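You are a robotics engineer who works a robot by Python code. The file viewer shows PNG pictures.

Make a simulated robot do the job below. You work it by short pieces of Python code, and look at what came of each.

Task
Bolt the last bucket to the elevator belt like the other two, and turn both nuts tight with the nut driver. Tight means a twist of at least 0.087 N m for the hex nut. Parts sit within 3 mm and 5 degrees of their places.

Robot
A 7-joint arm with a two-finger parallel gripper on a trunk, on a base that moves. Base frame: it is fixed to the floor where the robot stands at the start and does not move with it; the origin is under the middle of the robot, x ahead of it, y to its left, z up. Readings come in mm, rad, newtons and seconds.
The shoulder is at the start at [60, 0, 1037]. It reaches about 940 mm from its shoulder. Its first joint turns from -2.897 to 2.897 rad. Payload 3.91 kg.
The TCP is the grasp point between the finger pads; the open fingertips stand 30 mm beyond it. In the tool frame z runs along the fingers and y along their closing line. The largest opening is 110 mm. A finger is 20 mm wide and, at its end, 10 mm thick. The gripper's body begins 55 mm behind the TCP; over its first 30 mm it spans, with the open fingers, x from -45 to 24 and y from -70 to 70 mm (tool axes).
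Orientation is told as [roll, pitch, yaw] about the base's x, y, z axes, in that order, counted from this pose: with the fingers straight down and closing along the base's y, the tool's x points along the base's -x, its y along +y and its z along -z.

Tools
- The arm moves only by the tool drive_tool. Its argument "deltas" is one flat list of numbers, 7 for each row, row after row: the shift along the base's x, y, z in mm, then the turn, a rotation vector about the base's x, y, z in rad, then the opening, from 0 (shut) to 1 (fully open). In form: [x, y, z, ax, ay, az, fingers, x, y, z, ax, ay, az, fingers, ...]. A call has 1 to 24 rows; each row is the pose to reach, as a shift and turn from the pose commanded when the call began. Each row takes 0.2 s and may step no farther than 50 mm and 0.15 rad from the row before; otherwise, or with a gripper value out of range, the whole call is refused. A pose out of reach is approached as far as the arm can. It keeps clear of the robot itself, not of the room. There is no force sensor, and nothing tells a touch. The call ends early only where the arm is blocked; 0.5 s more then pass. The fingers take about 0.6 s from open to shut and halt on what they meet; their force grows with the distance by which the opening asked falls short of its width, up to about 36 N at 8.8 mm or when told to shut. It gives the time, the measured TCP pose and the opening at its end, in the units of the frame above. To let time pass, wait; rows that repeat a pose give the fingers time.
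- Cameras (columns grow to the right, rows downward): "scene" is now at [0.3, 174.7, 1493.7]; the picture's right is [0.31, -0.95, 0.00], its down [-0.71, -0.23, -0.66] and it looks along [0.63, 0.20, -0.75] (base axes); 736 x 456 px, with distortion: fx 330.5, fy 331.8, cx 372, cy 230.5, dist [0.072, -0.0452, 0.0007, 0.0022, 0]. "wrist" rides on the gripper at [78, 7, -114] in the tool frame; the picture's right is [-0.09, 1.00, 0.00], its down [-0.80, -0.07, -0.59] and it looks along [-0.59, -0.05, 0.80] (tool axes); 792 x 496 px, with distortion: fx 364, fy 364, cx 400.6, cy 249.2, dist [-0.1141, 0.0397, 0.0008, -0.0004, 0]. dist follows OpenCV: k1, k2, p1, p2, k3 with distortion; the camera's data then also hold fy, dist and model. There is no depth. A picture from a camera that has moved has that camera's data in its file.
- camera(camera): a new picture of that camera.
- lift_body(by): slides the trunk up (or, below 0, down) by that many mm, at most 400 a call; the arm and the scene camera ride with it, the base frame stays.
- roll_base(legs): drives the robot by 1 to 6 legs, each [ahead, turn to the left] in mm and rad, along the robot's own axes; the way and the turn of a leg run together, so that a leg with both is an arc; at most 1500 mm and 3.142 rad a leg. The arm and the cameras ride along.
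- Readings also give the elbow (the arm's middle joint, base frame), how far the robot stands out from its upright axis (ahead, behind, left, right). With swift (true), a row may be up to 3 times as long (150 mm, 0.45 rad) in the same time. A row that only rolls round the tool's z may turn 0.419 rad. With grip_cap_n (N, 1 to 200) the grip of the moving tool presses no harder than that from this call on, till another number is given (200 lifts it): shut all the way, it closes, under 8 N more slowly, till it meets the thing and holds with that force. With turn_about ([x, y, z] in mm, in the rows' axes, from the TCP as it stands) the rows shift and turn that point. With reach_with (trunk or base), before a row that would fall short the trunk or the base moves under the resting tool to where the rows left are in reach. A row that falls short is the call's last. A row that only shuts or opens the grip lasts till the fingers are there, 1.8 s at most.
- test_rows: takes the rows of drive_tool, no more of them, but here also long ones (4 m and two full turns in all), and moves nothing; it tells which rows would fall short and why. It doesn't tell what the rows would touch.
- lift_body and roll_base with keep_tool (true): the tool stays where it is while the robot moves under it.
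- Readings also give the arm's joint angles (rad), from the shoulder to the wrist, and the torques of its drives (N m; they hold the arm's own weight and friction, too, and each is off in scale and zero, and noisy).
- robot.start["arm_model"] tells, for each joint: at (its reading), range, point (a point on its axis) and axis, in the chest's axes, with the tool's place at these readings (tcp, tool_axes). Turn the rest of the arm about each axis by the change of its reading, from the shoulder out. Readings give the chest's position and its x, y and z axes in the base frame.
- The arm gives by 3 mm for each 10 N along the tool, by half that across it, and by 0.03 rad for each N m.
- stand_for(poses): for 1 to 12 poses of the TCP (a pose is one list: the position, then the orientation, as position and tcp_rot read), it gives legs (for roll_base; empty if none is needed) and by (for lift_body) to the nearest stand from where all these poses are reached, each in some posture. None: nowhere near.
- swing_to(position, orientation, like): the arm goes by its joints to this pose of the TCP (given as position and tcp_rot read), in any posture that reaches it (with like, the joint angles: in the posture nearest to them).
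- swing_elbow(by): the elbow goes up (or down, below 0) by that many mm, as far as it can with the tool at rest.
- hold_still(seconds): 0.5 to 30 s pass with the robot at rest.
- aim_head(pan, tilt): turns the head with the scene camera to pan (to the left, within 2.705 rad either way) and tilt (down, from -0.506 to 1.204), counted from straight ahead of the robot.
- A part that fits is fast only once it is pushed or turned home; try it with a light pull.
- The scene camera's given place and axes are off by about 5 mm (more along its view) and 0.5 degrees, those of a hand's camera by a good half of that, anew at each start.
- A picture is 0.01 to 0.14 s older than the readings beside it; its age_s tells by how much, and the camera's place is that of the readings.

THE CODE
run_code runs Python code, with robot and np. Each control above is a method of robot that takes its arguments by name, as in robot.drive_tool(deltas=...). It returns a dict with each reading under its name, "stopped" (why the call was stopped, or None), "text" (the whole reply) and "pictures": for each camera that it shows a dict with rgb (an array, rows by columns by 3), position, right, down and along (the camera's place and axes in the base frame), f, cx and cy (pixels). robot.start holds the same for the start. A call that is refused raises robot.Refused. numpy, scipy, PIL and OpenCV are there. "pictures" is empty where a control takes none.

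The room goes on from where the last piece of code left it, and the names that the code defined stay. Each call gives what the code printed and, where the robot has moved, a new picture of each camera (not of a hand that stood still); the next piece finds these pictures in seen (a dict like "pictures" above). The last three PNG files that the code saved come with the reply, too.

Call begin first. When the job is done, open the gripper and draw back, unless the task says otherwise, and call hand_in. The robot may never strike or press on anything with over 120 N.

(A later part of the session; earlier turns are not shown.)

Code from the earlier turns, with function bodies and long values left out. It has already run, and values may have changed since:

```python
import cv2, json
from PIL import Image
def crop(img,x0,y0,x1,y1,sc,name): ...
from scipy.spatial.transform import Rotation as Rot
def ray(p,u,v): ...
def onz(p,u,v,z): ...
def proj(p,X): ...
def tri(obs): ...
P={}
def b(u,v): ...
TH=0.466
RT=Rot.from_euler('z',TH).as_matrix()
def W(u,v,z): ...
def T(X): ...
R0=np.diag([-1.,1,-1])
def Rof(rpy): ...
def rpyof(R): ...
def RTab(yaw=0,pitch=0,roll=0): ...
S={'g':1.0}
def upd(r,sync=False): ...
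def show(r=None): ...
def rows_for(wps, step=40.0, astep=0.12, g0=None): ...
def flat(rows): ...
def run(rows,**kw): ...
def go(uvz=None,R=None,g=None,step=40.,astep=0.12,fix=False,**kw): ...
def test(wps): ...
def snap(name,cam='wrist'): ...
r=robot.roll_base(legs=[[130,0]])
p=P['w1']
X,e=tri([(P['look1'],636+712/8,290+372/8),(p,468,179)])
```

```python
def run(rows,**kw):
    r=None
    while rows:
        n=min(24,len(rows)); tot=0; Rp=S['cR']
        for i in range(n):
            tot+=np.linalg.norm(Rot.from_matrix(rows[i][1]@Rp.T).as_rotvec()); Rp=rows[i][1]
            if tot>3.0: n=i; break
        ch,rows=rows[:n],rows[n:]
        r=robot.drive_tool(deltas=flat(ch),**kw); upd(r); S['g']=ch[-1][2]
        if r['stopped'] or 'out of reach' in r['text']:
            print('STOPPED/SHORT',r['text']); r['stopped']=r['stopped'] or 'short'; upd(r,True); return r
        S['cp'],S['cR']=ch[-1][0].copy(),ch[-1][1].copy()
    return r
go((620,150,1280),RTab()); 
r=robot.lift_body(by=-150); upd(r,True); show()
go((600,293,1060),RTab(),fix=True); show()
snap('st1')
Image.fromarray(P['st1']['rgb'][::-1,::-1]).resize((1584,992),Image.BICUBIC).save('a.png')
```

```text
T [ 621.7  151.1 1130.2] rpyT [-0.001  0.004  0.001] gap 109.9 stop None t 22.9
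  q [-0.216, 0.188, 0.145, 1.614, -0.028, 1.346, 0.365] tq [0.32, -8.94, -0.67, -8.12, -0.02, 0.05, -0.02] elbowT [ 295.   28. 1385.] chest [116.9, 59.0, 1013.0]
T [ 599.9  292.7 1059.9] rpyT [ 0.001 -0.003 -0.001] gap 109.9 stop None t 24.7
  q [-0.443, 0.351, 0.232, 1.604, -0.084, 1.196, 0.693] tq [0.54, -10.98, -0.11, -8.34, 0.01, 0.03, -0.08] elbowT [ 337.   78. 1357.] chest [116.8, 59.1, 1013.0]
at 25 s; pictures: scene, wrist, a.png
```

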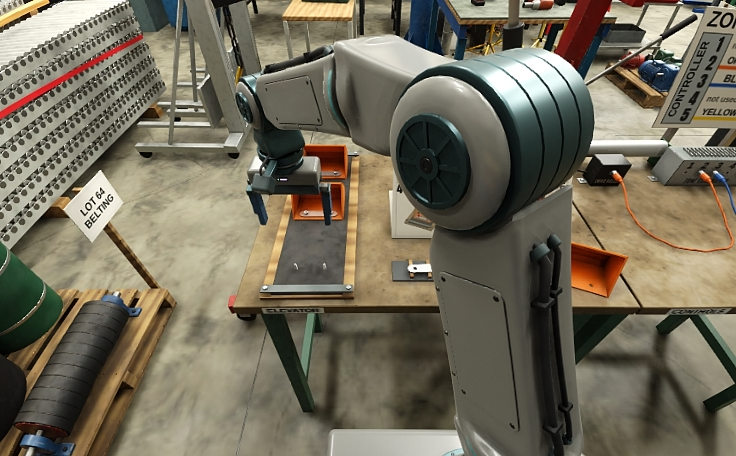

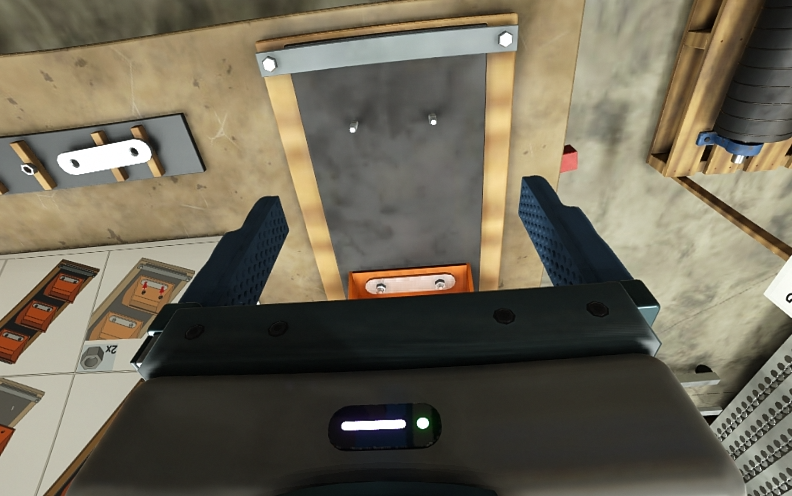

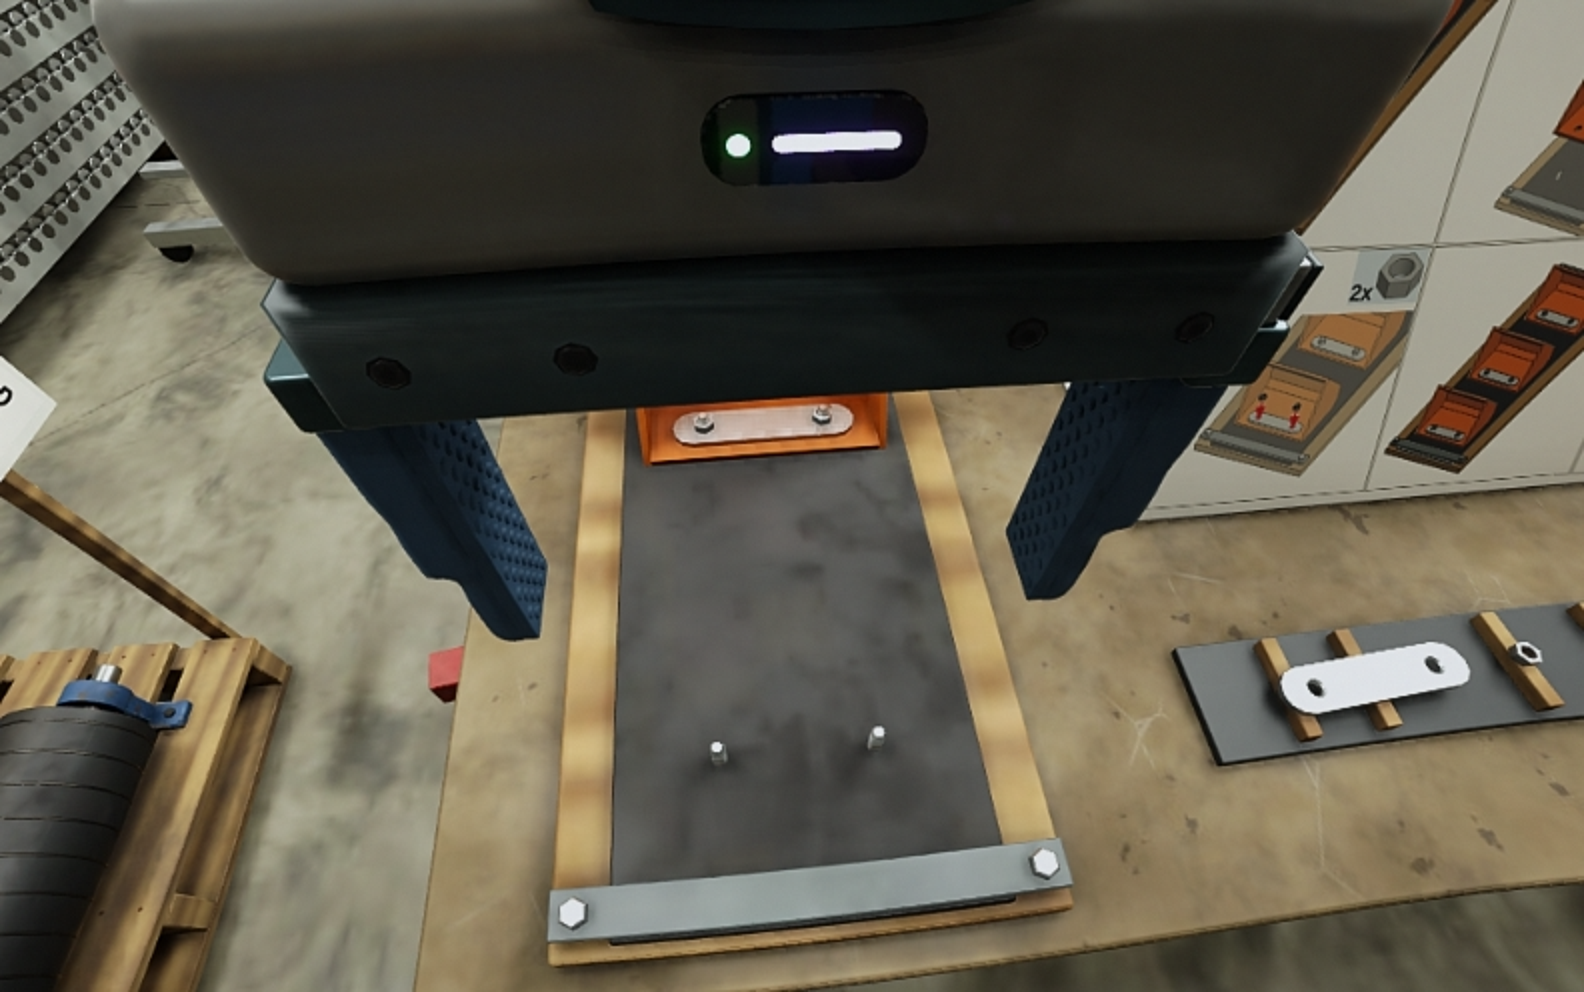

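```python
def snap(name,cam='wrist'):
    r=robot.camera(camera=cam); p=dict(r['pictures'][cam])
    rr=r if 'position' in r else S['r']
    p['tp']=np.array(rr['position'],float); p['tR']=Rof(rr['tcp_rot']); p['gap']=rr['finger_gap']
    P[name]=p; return p
print(robot.camera(camera='wrist')['text'])
snap('c0')
views=[((600,293,960),RTab()),((610,293,960),RTab(yaw=0.9)),((610,293,980),RTab(yaw=1.7)),((610,293,960),RTab(yaw=-0.8)),((610,293,980),RTab(yaw=-1.5)),
 ((600,293,960),RTab(pitch=0.35)),((560,293,960),RTab(pitch=-0.3)),((590,240,960),RTab(roll=0.35)),((590,340,960),RTab(roll=-0.35)),((590,293,925),RTab())]
for i,(p_,R_) in enumerate(views):
    r=go(p_,R_)
    if r['stopped']: break
    robot.hold_still(seconds=0.5)
    snap('c%d'%(i+1)); print(i+1,T(P['c%d'%(i+1)]['tp']),rpyof(RT.T@P['c%d'%(i+1)]['tR']))
def sheet(names,fn,cols=3,rows=300):
    ims=[P[n]['rgb'][:rows] for n in names]
    while len(ims)%cols: ims.append(ims[0]*0)
    Image.fromarray(np.vstack([np.hstack(ims[i:i+cols]) for i in range(0,len(ims),cols)])).save(fn)
sheet(['c%d'%i for i in range(1,11)],'a.png',2)
```

```text
taken
1 [600.762 292.899 961.   ] [-0.001  0.001 -0.   ]
2 [611.629 292.694 957.9  ] [-0.002  0.001  0.901]
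3 [611.63  293.142 979.3  ] [0.001 0.004 1.702]
4 [610.645 292.741 959.1  ] [ 0.001  0.002 -0.801]
5 [610.733 292.026 980.2  ] [-0.001  0.002 -1.497]
6 [601.164 292.585 958.6  ] [0.006 0.358 0.002]
7 [560.333 292.636 958.8  ] [ 0.002 -0.299  0.001]
8 [591.695 240.596 961.5  ] [0.35  0.002 0.001]
9 [590.542 339.791 959.9  ] [-0.351  0.001 -0.006]
10 [590.655 292.833 924.7  ] [ 0.003  0.002 -0.002]
at 49 s; pictures: scene, wrist, a.png
```

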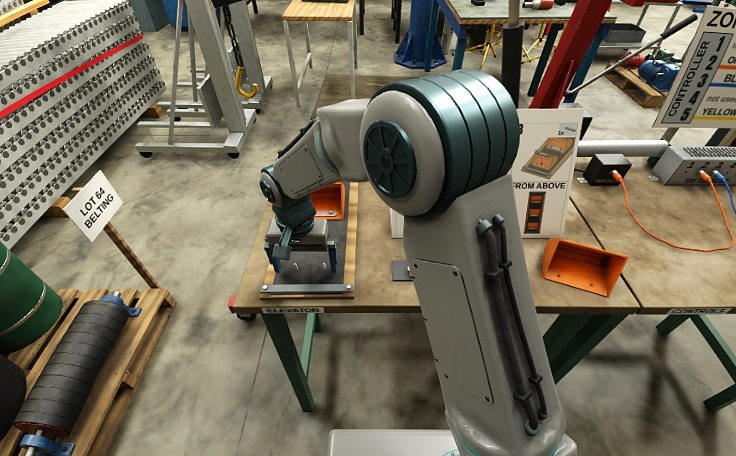

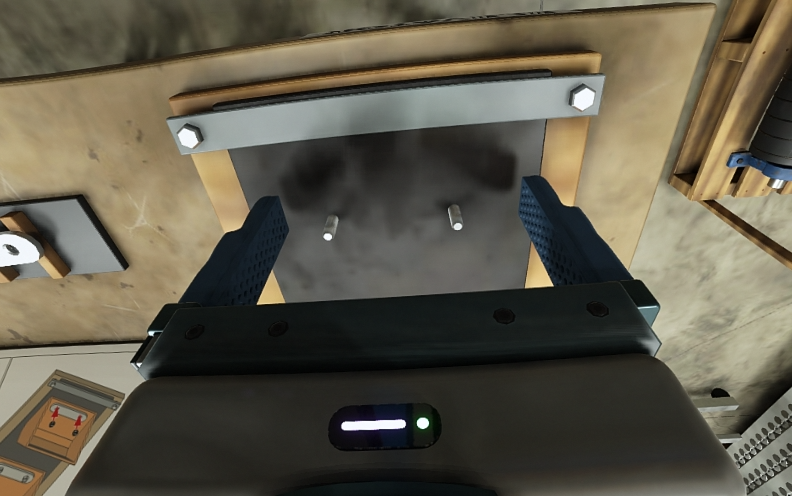

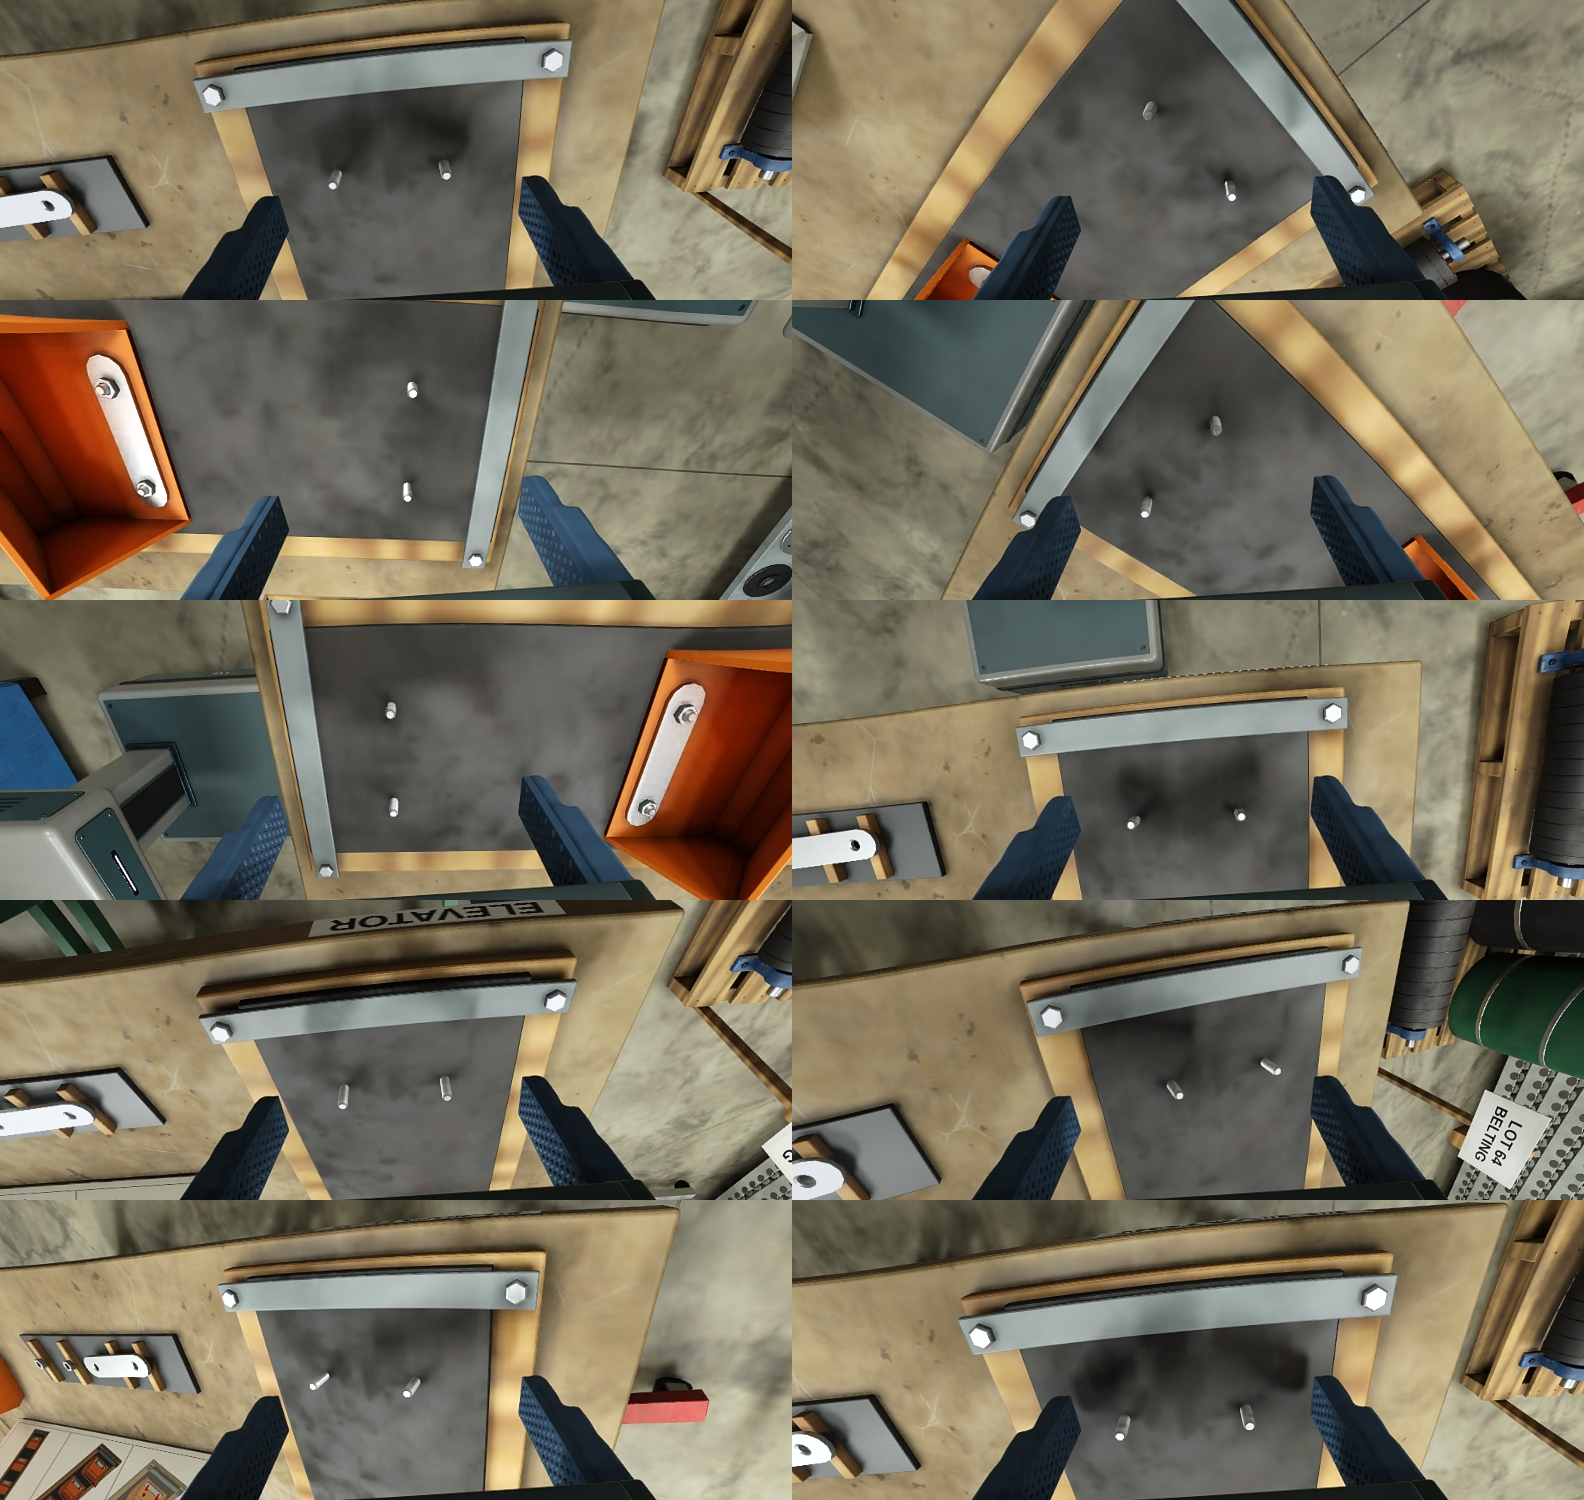

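```python
for n in ['c%d'%i for i in range(0,11)]:
    p=P[n]; Rc=np.stack([p['right'],p['down'],p['along']],1)
    print(n,p['tR'].T@(p['position']-p['tp']),Rot.from_matrix(p['tR'].T@Rc).as_rotvec().round(4))
X={'sR':tri([(P['c1'],333,186),(P['c10'],327,236),(P['c5'],394,212),(P['c7'],342,205)])[0],
'sL':tri([(P['c1'],446,176),(P['c10'],457,225),(P['c5'],390,112),(P['c7'],447,196)])[0],
'hR':tri([(P['c1'],212,96),(P['c10'],188,137),(P['c5'],326,272),(P['c7'],219,133)])[0],
'hL':tri([(P['c1'],553,61),(P['c10'],583,98),(P['c3'],476,261),(P['c7'],556,102)])[0]}
for k in X: print(k,T(X[k]))
def tiles(items,fn,h=14,sc=8,cols=8):
    # items: (picname,(u,v),label)
    out=[]
    for n,uv,lab in items:
        M=np.array([[sc,0,sc*(h-uv[0])],[0,sc,sc*(h-uv[1])]],float)
        t=cv2.warpAffine(P[n]['rgb'],M,(2*h*sc,2*h*sc),flags=cv2.INTER_CUBIC)
        cv2.drawMarker(t,(h*sc,h*sc),(255,0,0),cv2.MARKER_CROSS,14,1)
        cv2.putText(t,lab,(3,14),0,0.5,(0,255,0),1); out.append(t)
    while len(out)%cols: out.append(out[0]*0)
    Image.fromarray(np.vstack([np.hstack(out[i:i+cols]) for i in range(0,len(out),cols)])).save(fn)
def blob(n,uv,rad=6,frac=0.88):
    g=P[n]['rgb'].astype(np.float32).mean(2); sc=6; h=20
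    M=np.array([[sc,0,sc*(h-uv[0])],[0,sc,sc*(h-uv[1])]],float)
    t=cv2.warpAffine(g,M,(2*h*sc,2*h*sc),flags=cv2.INTER_CUBIC)
    yy,xx=np.mgrid[:2*h*sc,:2*h*sc]; rr=np.hypot(xx-h*sc,yy-h*sc)/sc
    ref=np.median(t[rr<1.5]); m=(t>ref*frac).astype(np.uint8)
    k=cv2.getStructuringElement(cv2.MORPH_ELLIPSE,(int(rad*sc*0.9)|1,)*2); m=cv2.morphologyEx(m,cv2.MORPH_OPEN,k)
    nl,lb=cv2.connectedComponents(m); l=lb[h*sc,h*sc]
    if l==0: return None
    mm=(lb==l)&(rr<rad*1.8)
    return np.array([xx[mm].mean()/sc-h+uv[0],yy[mm].mean()/sc-h+uv[1]])
OB={}
it=[]
for i in range(0,11):
    n='c%d'%i
    for k in X:
        uv=proj(P[n],X[k])[0]
        if 12<uv[0]<780 and 12<uv[1]<290:
            d=np.linalg.norm(X[k]-P[n]['position'])
            c=blob(n,uv,rad=(2.6 if k[0]=='s' else 5.5)*364/d)
            if c is not None: OB[n,k]=c; it.append((n,c,n+k))
tiles(it,'a.png',h=14,sc=7,cols=8)
```

```text
c0 [  77.605    6.434 -112.227] [-0.479 -0.525  1.598]
c1 [  78.181    6.912 -114.229] [-0.481 -0.525  1.599]
c2 [  79.551    7.148 -113.935] [-0.481 -0.526  1.599]
c3 [  78.592    8.265 -112.478] [-0.482 -0.527  1.598]
c4 [  77.731    6.487 -113.438] [-0.481 -0.526  1.594]
c5 [  78.311    6.922 -111.751] [-0.482 -0.526  1.596]
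c6 [  78.629    6.775 -113.081] [-0.484 -0.53   1.593]
c7 [  78.075    5.51  -114.048] [-0.483 -0.525  1.596]
c8 [  78.675    6.361 -111.736] [-0.481 -0.527  1.597]
c9 [  77.812    6.18  -111.974] [-0.485 -0.522  1.596]
c10 [  77.504    5.242 -113.33 ] [-0.48  -0.527  1.595]
sR [606.735 254.871 895.883]
sL [606.158 316.49  895.857]
hR [554.992 200.313 886.854]
hL [553.688 369.952 888.867]
at 49 s; pictures: a.png
```

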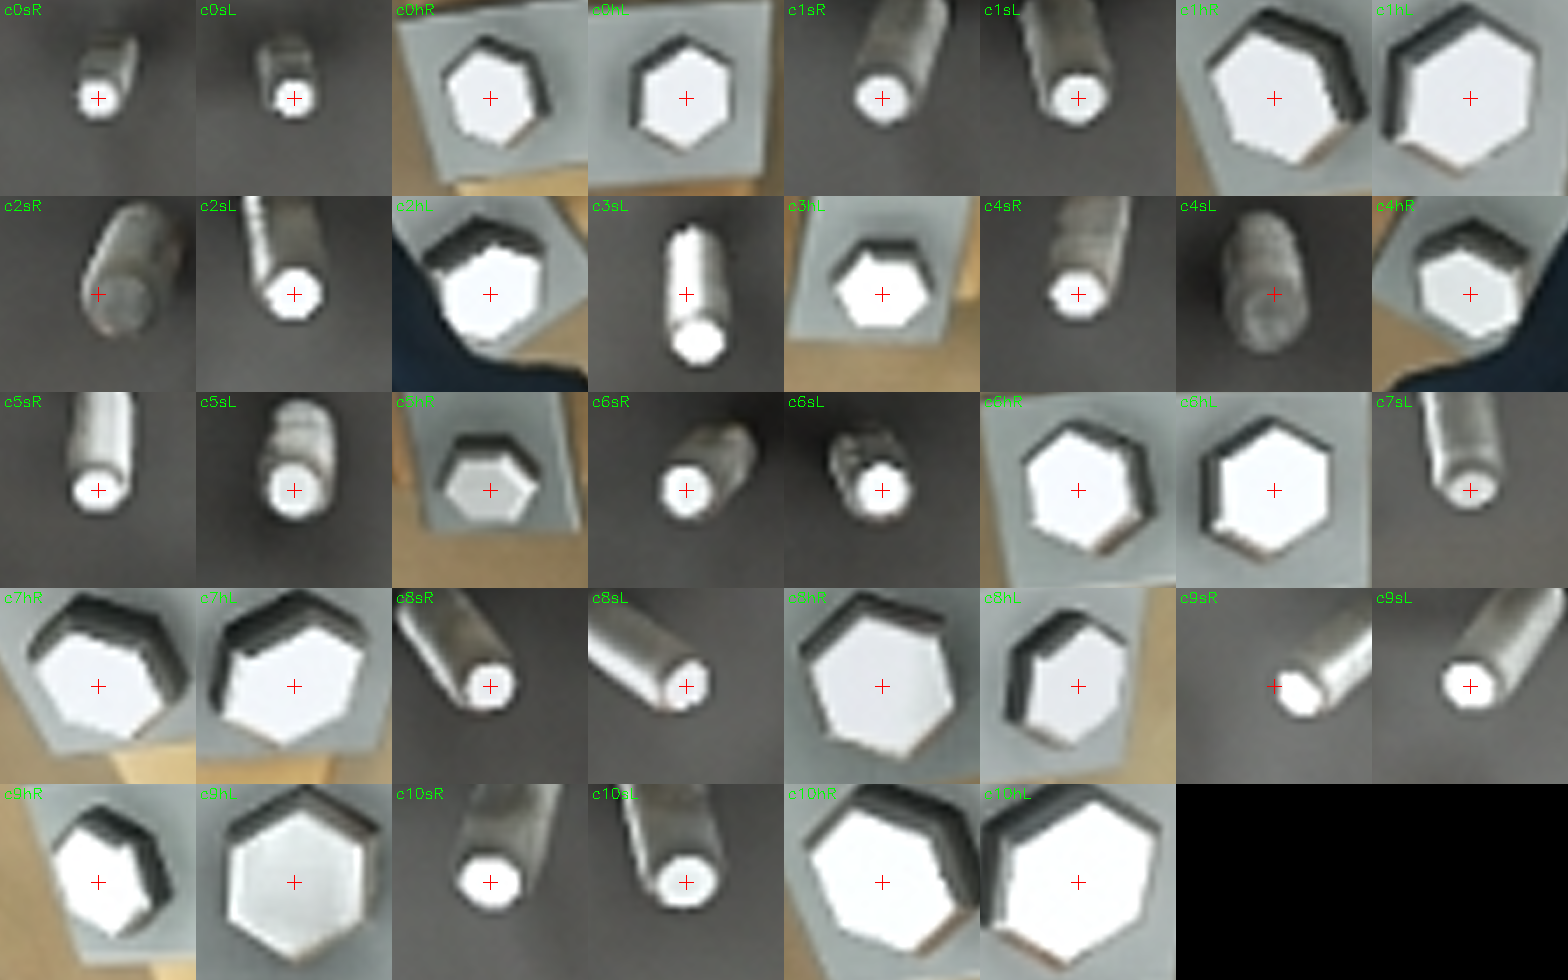

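```python
OB['c2','sR']=OB['c2','sR']+np.array([24,11])/7
OB['c3','sL']=OB['c3','sL']+np.array([12,47])/7
OB['c4','sL']=OB['c4','sL']+np.array([-6,22])/7
OB['c9','sR']=OB['c9','sR']+np.array([26,7])/7
from scipy.optimize import least_squares
def camR(p): return np.stack([p['right'],p['down'],p['along']],1)
def withpose(p,pos,R):
    q=dict(p);q['position']=pos;q['right'],q['down'],q['along']=R[:,0],R[:,1],R[:,2];return q
def orth(R): 
    U,_,V=np.linalg.svd(R);return U@V
def corr(p,m,e=np.zeros(6)):
    R=orth(camR(p)); return withpose(p,np.array(p['position'])+R@m[:3]+e[:3],Rot.from_rotvec(e[3:]).as_matrix()@R@Rot.from_rotvec(m[3:]).as_matrix())
def BA(OB,X0,sp=0.5,sr=0.0015,spx=0.3):
    names=sorted({n for n,k in OB});ks=sorted({k for n,k in OB})
    def f(x):
        m=x[:6];E=x[6:6+6*len(names)].reshape(-1,6);Xs=x[6+6*len(names):].reshape(-1,3)
        C={n:corr(P[n],m,E[i]) for i,n in enumerate(names)}
        res=[(proj(C[n],Xs[ks.index(k)])[0]-uv)/spx for (n,k),uv in OB.items()]
        return np.concatenate(res+[(E/np.array([sp]*3+[sr]*3)).ravel(),m/np.array([3]*3+[0.006]*3)])
    x0=np.concatenate([np.zeros(6+6*len(names))]+[X0[k] for k in ks])
    o=least_squares(f,x0,x_scale='jac',loss='soft_l1',f_scale=2)
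    cov=np.linalg.inv(o.jac.T@o.jac);sd=np.sqrt(np.diag(cov))
    print('mount',o.x[:6].round(4),'sd',sd[:6].round(4),'rms px',np.sqrt(np.mean(o.fun[:2*len(OB)]**2))*spx)
    E=o.x[6:6+6*len(names)].reshape(-1,6);print('E rms',E.std(0).round(4))
    Xs=o.x[6+6*len(names):].reshape(-1,3)
    return o.x[:6],dict(zip(names,E)),dict(zip(ks,Xs))
m,E,X=BA(OB,X)
for k in X: print(k,T(X[k]))
for i in range(3):
    r=robot.hold_still(seconds=0.5);upd(r);p=snap('tmp');print(r['position'],r['tcp_rot'],p['position'],p['tR'].T@(p['position']-p['tp']),Rot.from_matrix(p['tR'].T@camR(p)).as_rotvec().round(4))
print(P['c10']['position'],P['c10']['tp'])
```

```text
mount [ 0.774 -1.791 -3.276  0.001 -0.003  0.001] sd [0.719 0.742 1.444 0.002 0.003 0.004] rms px 0.0917991326294796
E rms [0.164 0.276 0.498 0.001 0.    0.001]
hL [552.196 372.553 884.479]
hR [552.723 199.391 884.266]
sL [605.183 317.589 893.9  ]
sR [605.369 254.77  893.784]
[396.2, 527.1, 924.7] [0.001, 0.003, 0.464] [ 324.8  496.9 1038.2] [  77.706    5.06  -113.262] [-0.482 -0.527  1.596]
[396.2, 527.1, 924.7] [0.001, 0.003, 0.464] [ 324.8  496.9 1038.2] [  77.706    5.06  -113.262] [-0.482 -0.527  1.596]
[396.2, 527.1, 924.7] [0.001, 0.003, 0.464] [ 324.8  496.9 1038.2] [  77.706    5.06  -113.262] [-0.482 -0.527  1.596]
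[ 324.8  496.8 1038.2] [396.1 527.  924.7]
at 51 s; pictures: scene, wrist
```

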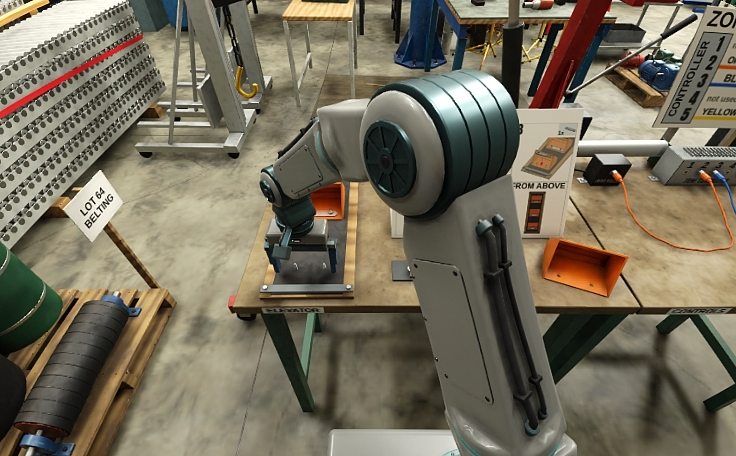

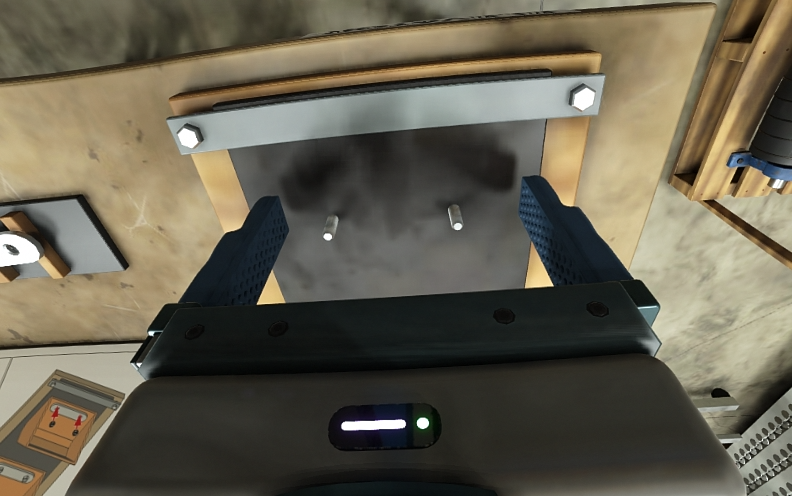

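```python
cn=['c%d'%i for i in range(11)]
MT0=np.mean([P[n]['tR'].T@(P[n]['position']-P[n]['tp']) for n in cn],0)
MR0=Rot.from_matrix([P[n]['tR'].T@orth(camR(P[n])) for n in cn]).mean().as_matrix()
print(MT0)
def merge(p):
    if 'raw' in p: return p
    p['raw']=(np.array(p['position']),orth(camR(p)))
    R2=p['raw'][1]@MR0.T
    R=Rot.from_matrix([R2,p['tR']]).mean().as_matrix()
    t2=p['raw'][0]-R@MT0
    p['tp']=(t2+p['tp'])/2;p['tR']=R
    p.update(withpose(p,p['tp']+R@MT0,R@MR0));return p
for n in cn: merge(P[n])
m,E,X=BA(OB,X,sp=0.4,sr=0.0012)
for k in X: print(k,T(X[k]))
def toolcam(m): 
    return corr(withpose(P['c0'],MT0,MR0),m)
tc=toolcam(m);print(tc['position'])
img=P['c10']['rgb']
def overlay(p,polys,box,sc,fn=None,img=None,col=(255,0,0),dots=False):
    x0,y0,x1,y1=box
    M=np.array([[sc,0,-sc*x0],[0,sc,-sc*y0]],float)
    t=cv2.warpAffine(p['rgb'] if img is None else img,M,(int((x1-x0)*sc),int((y1-y0)*sc)),flags=cv2.INTER_CUBIC)
    for pl in polys:
        uv=(proj(p,pl)-[x0,y0])*sc
        if len(uv)==1 or dots:
            for a in uv: cv2.circle(t,tuple((a*16).astype(int)),20,col,-1,cv2.LINE_AA,4)
        else: cv2.polylines(t,[(uv*16).astype(np.int32)],False,col,1,cv2.LINE_AA,4)
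    if fn: Image.fromarray(t).save(fn)
    return t
def fing(gap):
    return [np.array([[10,s*gap/2,-30],[10,s*gap/2,30],[-10,s*gap/2,30],[-10,s*gap/2,-30]]) for s in (1,-1)]+[np.array([[10,s*gap/2,30],[10,s*(gap/2+10),30],[10,s*(gap/2+10),0]]) for s in (1,-1)]
g=(255*(img/255.)**0.55).astype(np.uint8)
a=overlay(tc,fing(110),(180,170,310,310),6,img=g);b_=overlay(tc,fing(110),(500,160,630,300),6,img=g)
Image.fromarray(np.hstack([a,b_])).save('a.png')
```

```text
[  78.242    6.567 -112.93 ]
mount [ 1.082 -1.244 -5.14   0.    -0.004  0.001] sd [0.662 0.648 1.27  0.002 0.003 0.004] rms px 0.10034653680394819
E rms [0.137 0.205 0.342 0.001 0.    0.001]
hL [552.001 373.454 885.086]
hR [552.414 199.197 884.943]
sL [605.306 318.096 894.609]
sR [605.411 254.905 894.606]
[  82.188    8.    -116.323]
at 51 s; pictures: a.png
```

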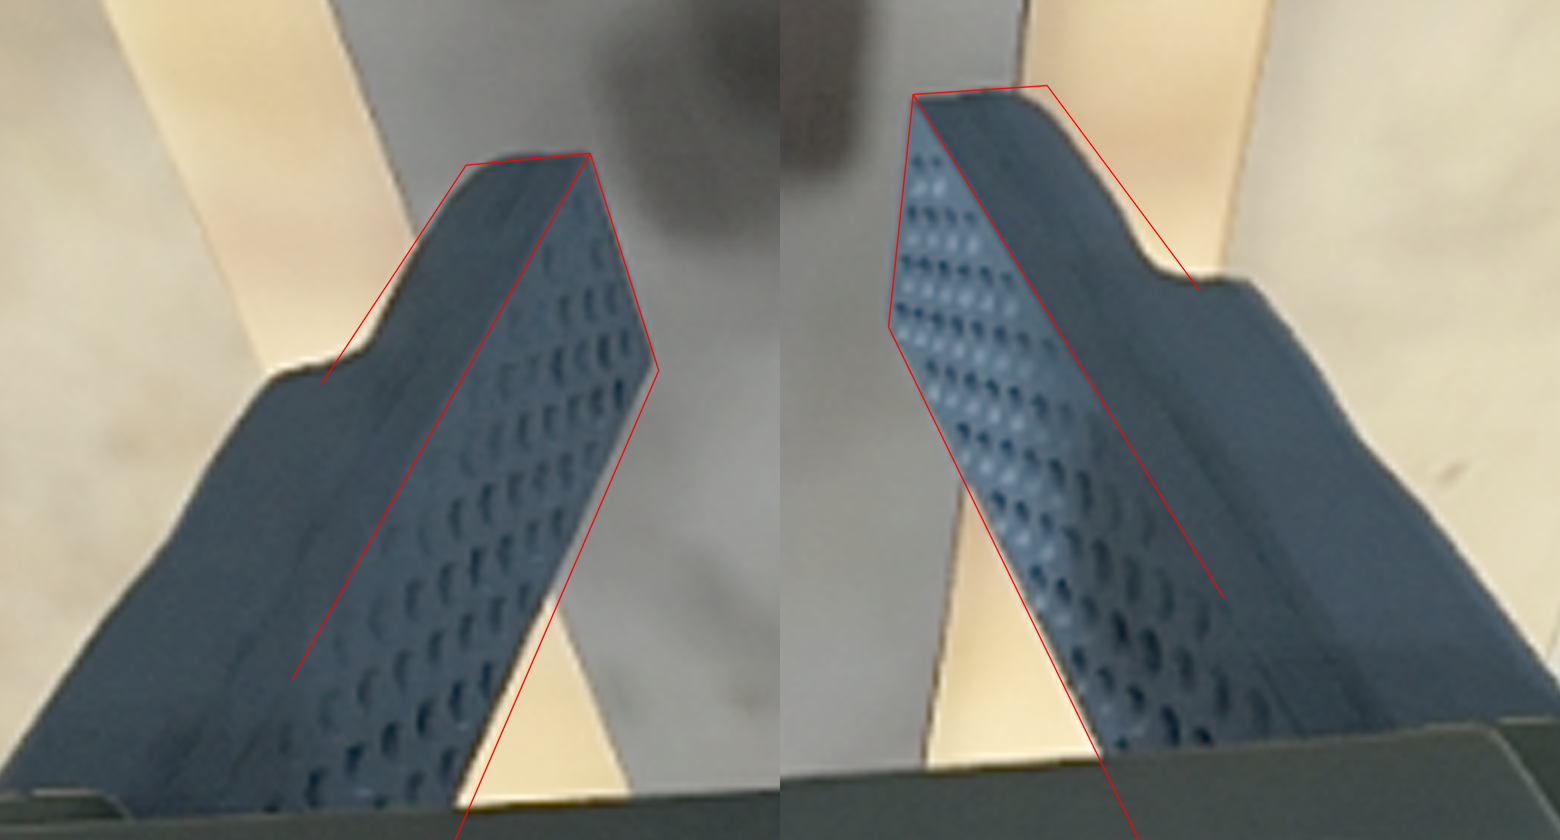

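```python
FO=[([10,-55,30],(180+587/6,170+154/6)),([-10,-55,30],(180+651/6,170+362/6)),([10,55,30],(500+133/6,160+97/6)),([-10,55,30],(500+111/6,160+322/6))]
def BA(OB,X0,sp=0.4,sr=0.0012,spx=0.25,fixm=None):
    names=sorted({n for n,k in OB});ks=sorted({k for n,k in OB})
    def f(x):
        m=x[:6] if fixm is None else fixm;E=x[6:6+6*len(names)].reshape(-1,6);Xs=x[6+6*len(names):].reshape(-1,3)
        C={n:corr(P[n],m,E[i]) for i,n in enumerate(names)}
        res=[(proj(C[n],Xs[ks.index(k)])[0]-uv)/spx for (n,k),uv in OB.items()]
        tc=toolcam(m);fr=[(proj(tc,a)[0]-uv)/0.7 for a,uv in FO]
        return np.concatenate(res+fr+[(E/np.array([sp]*3+[sr]*3)).ravel(),x[:6]/np.array([4]*3+[0.006]*3)])
    x0=np.concatenate([np.zeros(6+6*len(names))]+[X0[k] for k in ks])
    o=least_squares(f,x0,x_scale='jac',loss='soft_l1',f_scale=2)
    cov=np.linalg.inv(o.jac.T@o.jac);sd=np.sqrt(np.diag(cov))
    print('mount',o.x[:6].round(4),'sd',sd[:6].round(4),'rms px',np.sqrt(np.mean(o.fun[:2*len(OB)]**2))*spx)
    E=o.x[6:6+6*len(names)].reshape(-1,6)
    Xs=o.x[6+6*len(names):].reshape(-1,3)
    return (o.x[:6] if fixm is None else fixm),dict(zip(names,E)),dict(zip(ks,Xs))
m,E,X=BA(OB,X)
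for k in X: print(k,T(X[k]))
tc=toolcam(m);print(tc['position'])
def snap(name,hold=True):
    if hold: upd(robot.hold_still(seconds=0.5))
    p=dict(robot.camera(camera='wrist')['pictures']['wrist']);rr=S['r']
    p['tp']=np.array(rr['position'],float); p['tR']=Rof(rr['tcp_rot']); p['gap']=rr['finger_gap'];p['cp']=S['cp'].copy();p['cR']=S['cR'].copy()
    P[name]=merge(p); return C(name)
def C(n): return corr(P[n],m,E.get(n,np.zeros(6)))
go((640,286,1000),RTab())
go((760,286,1000),RTab());snap('f1')
go((690,286,960),RTab(pitch=-0.55));snap('f2')
go((700,286,1010),RTab(pitch=-0.2))
go((800,300,1000),RTab(yaw=-1.2));snap('f3')
go((620,286,1010),RTab())
sheet(['f1','f2','f3'],'a.png',2)
```

```text
mount [ 1.249 -1.236 -4.802  0.    -0.004  0.   ] sd [0.536 0.343 0.474 0.002 0.003 0.003] rms px 0.08915100758859082
hL [552.081 373.294 885.145]
hR [552.662 199.358 885.128]
sL [605.335 318.103 894.698]
sR [605.511 255.025 894.722]
[  81.966    8.148 -116.057]
at 62 s; pictures: scene, wrist, a.png
```

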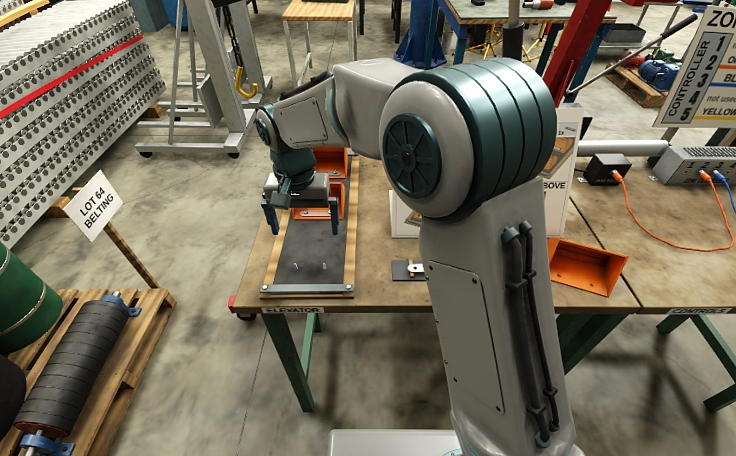

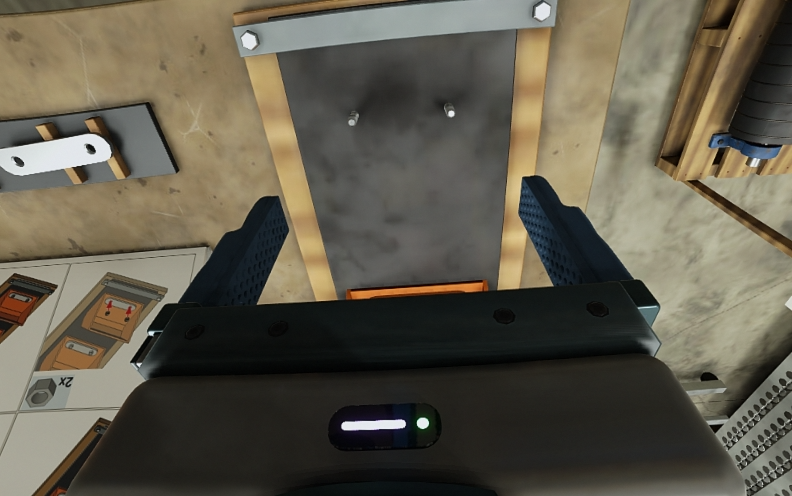

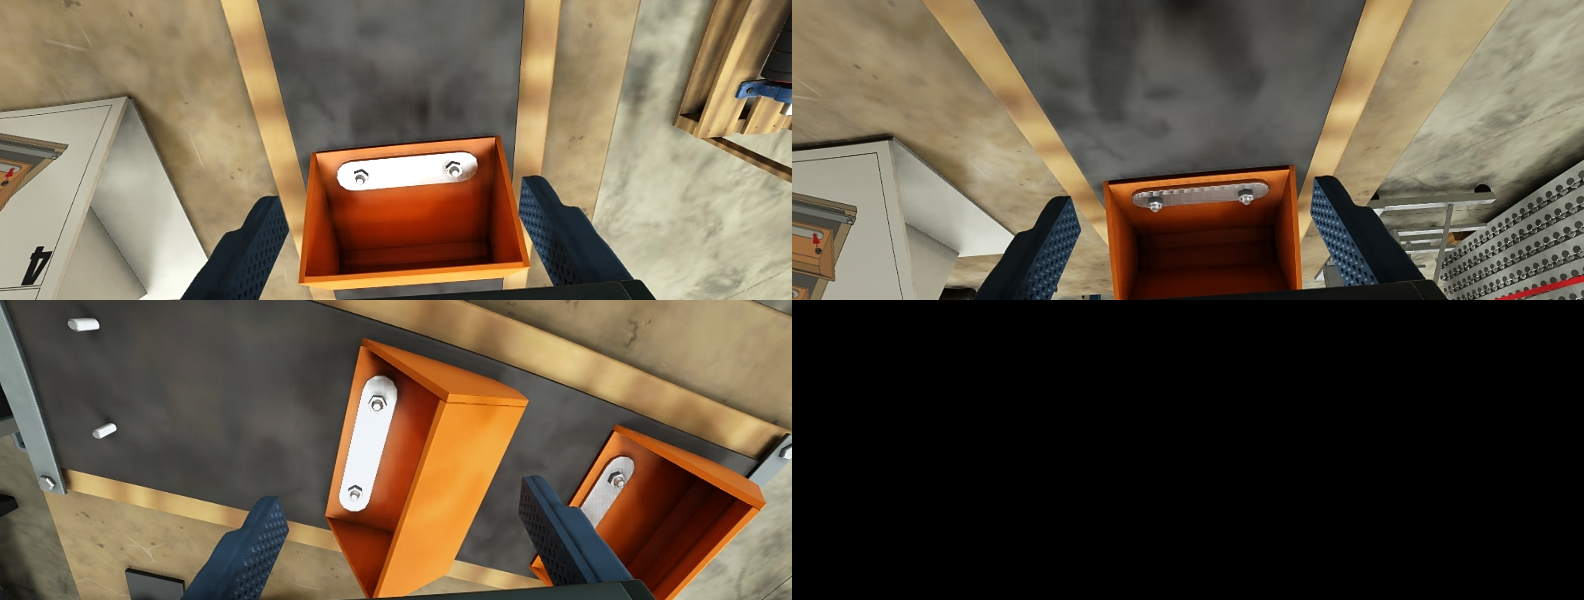

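```python
go((610,20,960),RTab());snap('r1')
go((610,-90,940),RTab());snap('r2')
go((560,-40,950),RTab(pitch=-0.35));snap('r3')
go((600,-40,950),RTab(yaw=0.7));snap('r4')
go((600,-40,950),RTab(yaw=-0.7));snap('r5')
go((590,-100,1030),RTab())
go((590,-300,1020),RTab(yaw=-0.3));snap('b1')
go((540,-280,990),RTab(yaw=-0.3,pitch=-0.4));snap('b2')
go((610,-300,1020),RTab(yaw=0.5));snap('b3')
go((610,-300,1020),RTab(yaw=-1.1));snap('b4')
show()
sheet(['r1','r2','r3','r4','r5'],'a.png',2);sheet(['b1','b2','b3','b4'],'b.png',2)
```

```text
T [ 610.5 -301.  1019.2] rpyT [-0.003  0.007 -1.098] gap 109.9 stop None t 84.6
  q [0.311, 0.438, -0.417, 1.616, 0.192, 1.133, 0.323] tq [0.11, -12.07, -2.38, -7.75, -0.01, 0.07, -0.07] elbowT [ 371.  -74. 1343.] chest [117.2, 58.1, 1012.6]
at 85 s; pictures: scene, wrist, a.png, b.png
```

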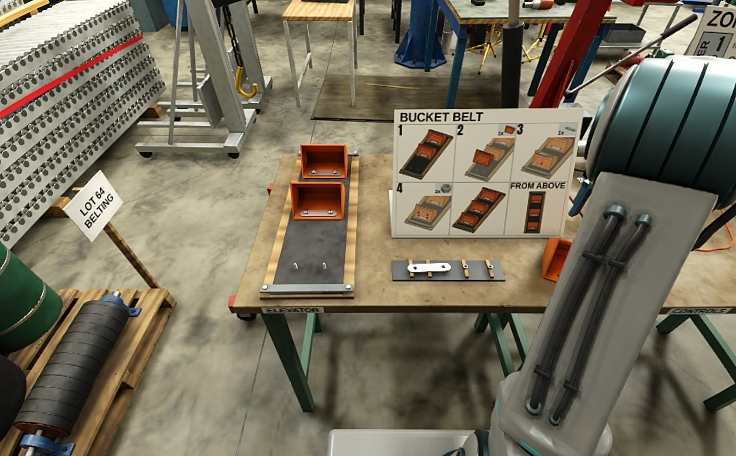

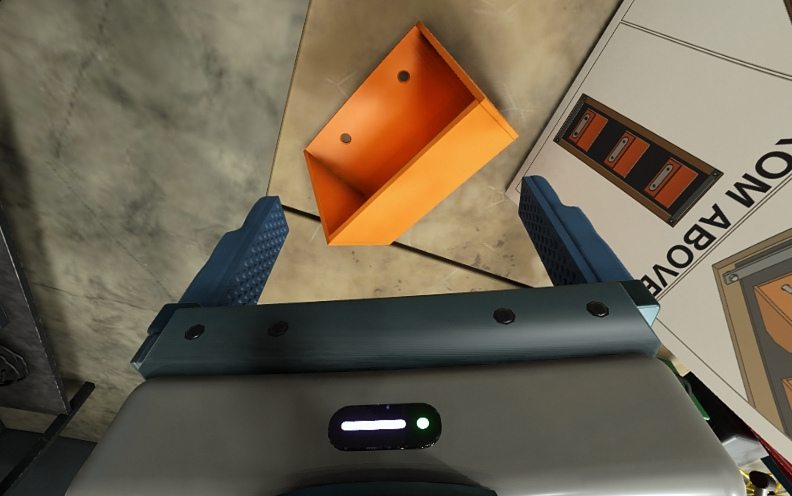

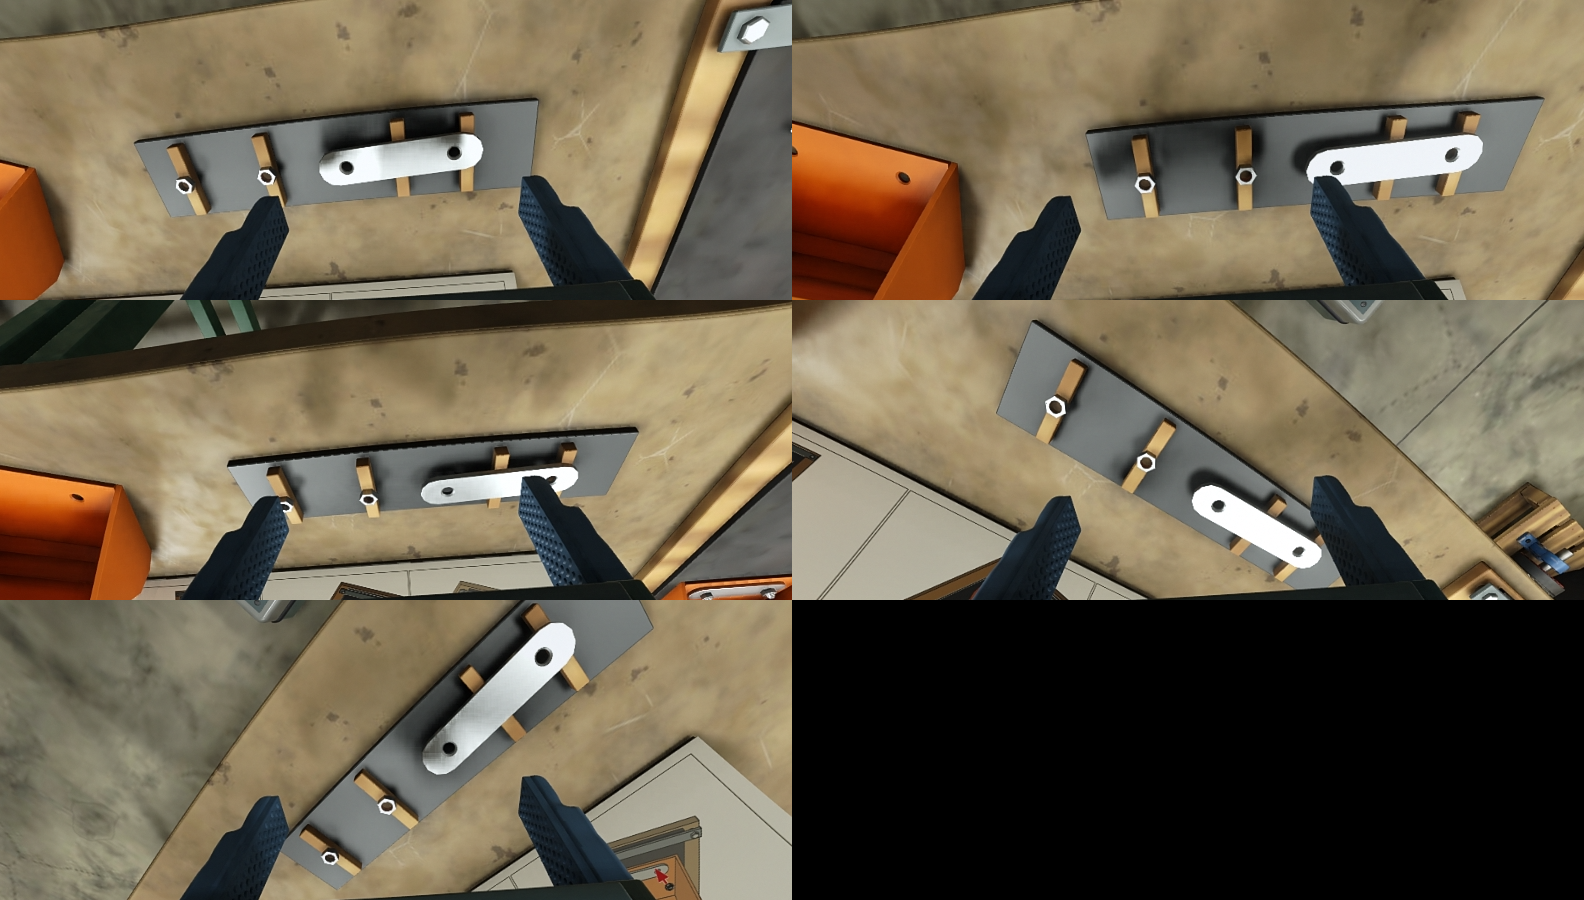

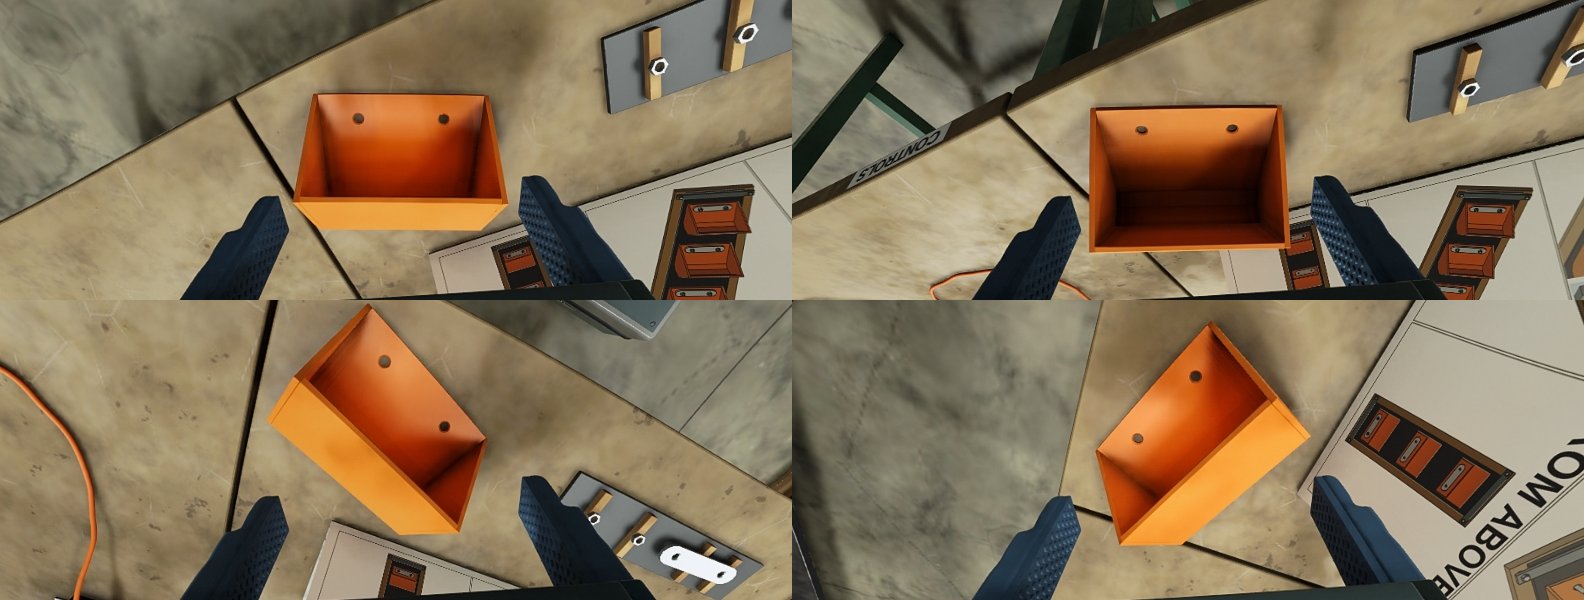

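```python
def zoom(n,box,sc,fn=None,polys=[],gam=1.0,grid=True,p=None):
    p=p or C(n); img=(255*(p['rgb']/255.)**gam).astype(np.uint8)
    t=overlay(p,polys,box,sc,img=img)
    if grid:
        st=20 if sc<7 else 10
        for x in range(-(-box[0]//st)*st,box[2],st):
            X_=int((x-box[0])*sc);cv2.line(t,(X_,0),(X_,8),(0,255,0),1);cv2.putText(t,str(x),(X_+2,20),0,0.4,(0,255,0),1)
        for y in range(-(-box[1]//st)*st,box[3],st):
            Y_=int((y-box[1])*sc);cv2.line(t,(0,Y_),(8,Y_),(0,255,0),1);cv2.putText(t,str(y),(10,Y_+4),0,0.4,(0,255,0),1)
    if fn: Image.fromarray(t).save(fn)
    return t
def save(ts,fn,cols=2):
    h=max(t.shape[0] for t in ts);w=max(t.shape[1] for t in ts)
    ts=[np.pad(t,((0,h-t.shape[0]),(0,w-t.shape[1]),(0,0))) for t in ts]
    while len(ts)%cols: ts.append(ts[0]*0)
    Image.fromarray(np.vstack([np.hstack(ts[i:i+cols]) for i in range(0,len(ts),cols)])).save(fn)
def triT(lab,*obs):
    Xx,e=tri([(C(n),u,v) for n,u,v in obs]);print(lab,T(Xx).round(1),e);return Xx
B={}
B['hR']=triT('holeR',('b1',358.5,118.5),('b2',349.5,130),('b3',384.5,61.5),('b4',346,138.5))
B['hL']=triT('holeL',('b1',443.5,119),('b2',440,128.5),('b3',444.5,126.5),('b4',403.5,76))
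B['fR']=triT('frontR',('b1',313,95),('b2',298,108),('b3',370,6),('b4',304,152))
B['fL']=triT('frontL',('b1',488,97),('b2',490,106),('b3',487,139),('b4',419,22))
B['lR']=triT('lipR',('b1',294,202),('b2',297,250),('b3',298,77),('b4',328,245))
B['lL']=triT('lipL',('b1',508,203),('b2',498,247),('b3',459,232),('b4',486,98))
B['kR']=triT('kneeR',('b1',319,229),('b3',268,120),('b4',391,244))
B['kL']=triT('kneeL',('b1',481,230),('b3',401,234),('b4',518,136))
zoom('b4',(290,10,540,260),4,'a.png');zoom('f3',(310,20,560,300),4,'b.png');zoom('b2',(280,90,520,270),5,'c.png',gam=0.6)
```

```text
holeR [ 576.2 -327.9  863.8] [0.74, 0.35, 0.6, 0.1]
holeL [ 600.1 -269.4  864.3] [0.77, 0.22, 0.44, 0.18]
frontR [ 548.  -350.9  861.6] [1.23, 1.36, 1.8, 0.55]
frontL [ 596.8 -233.8  861.5] [1.4, 0.91, 1.24, 0.32]
lipR [ 587.1 -367.1  946.3] [1.08, 1.22, 1.64, 0.95]
lipL [ 636.3 -249.5  946.5] [0.35, 0.19, 0.86, 0.41]
kneeR [ 636.  -387.2  894.5] [1.29, 1.54, 0.96]
kneeL [ 682.4 -269.4  898. ] [0.86, 1.26, 0.47]
at 85 s; pictures: a.png, b.png, c.png
```

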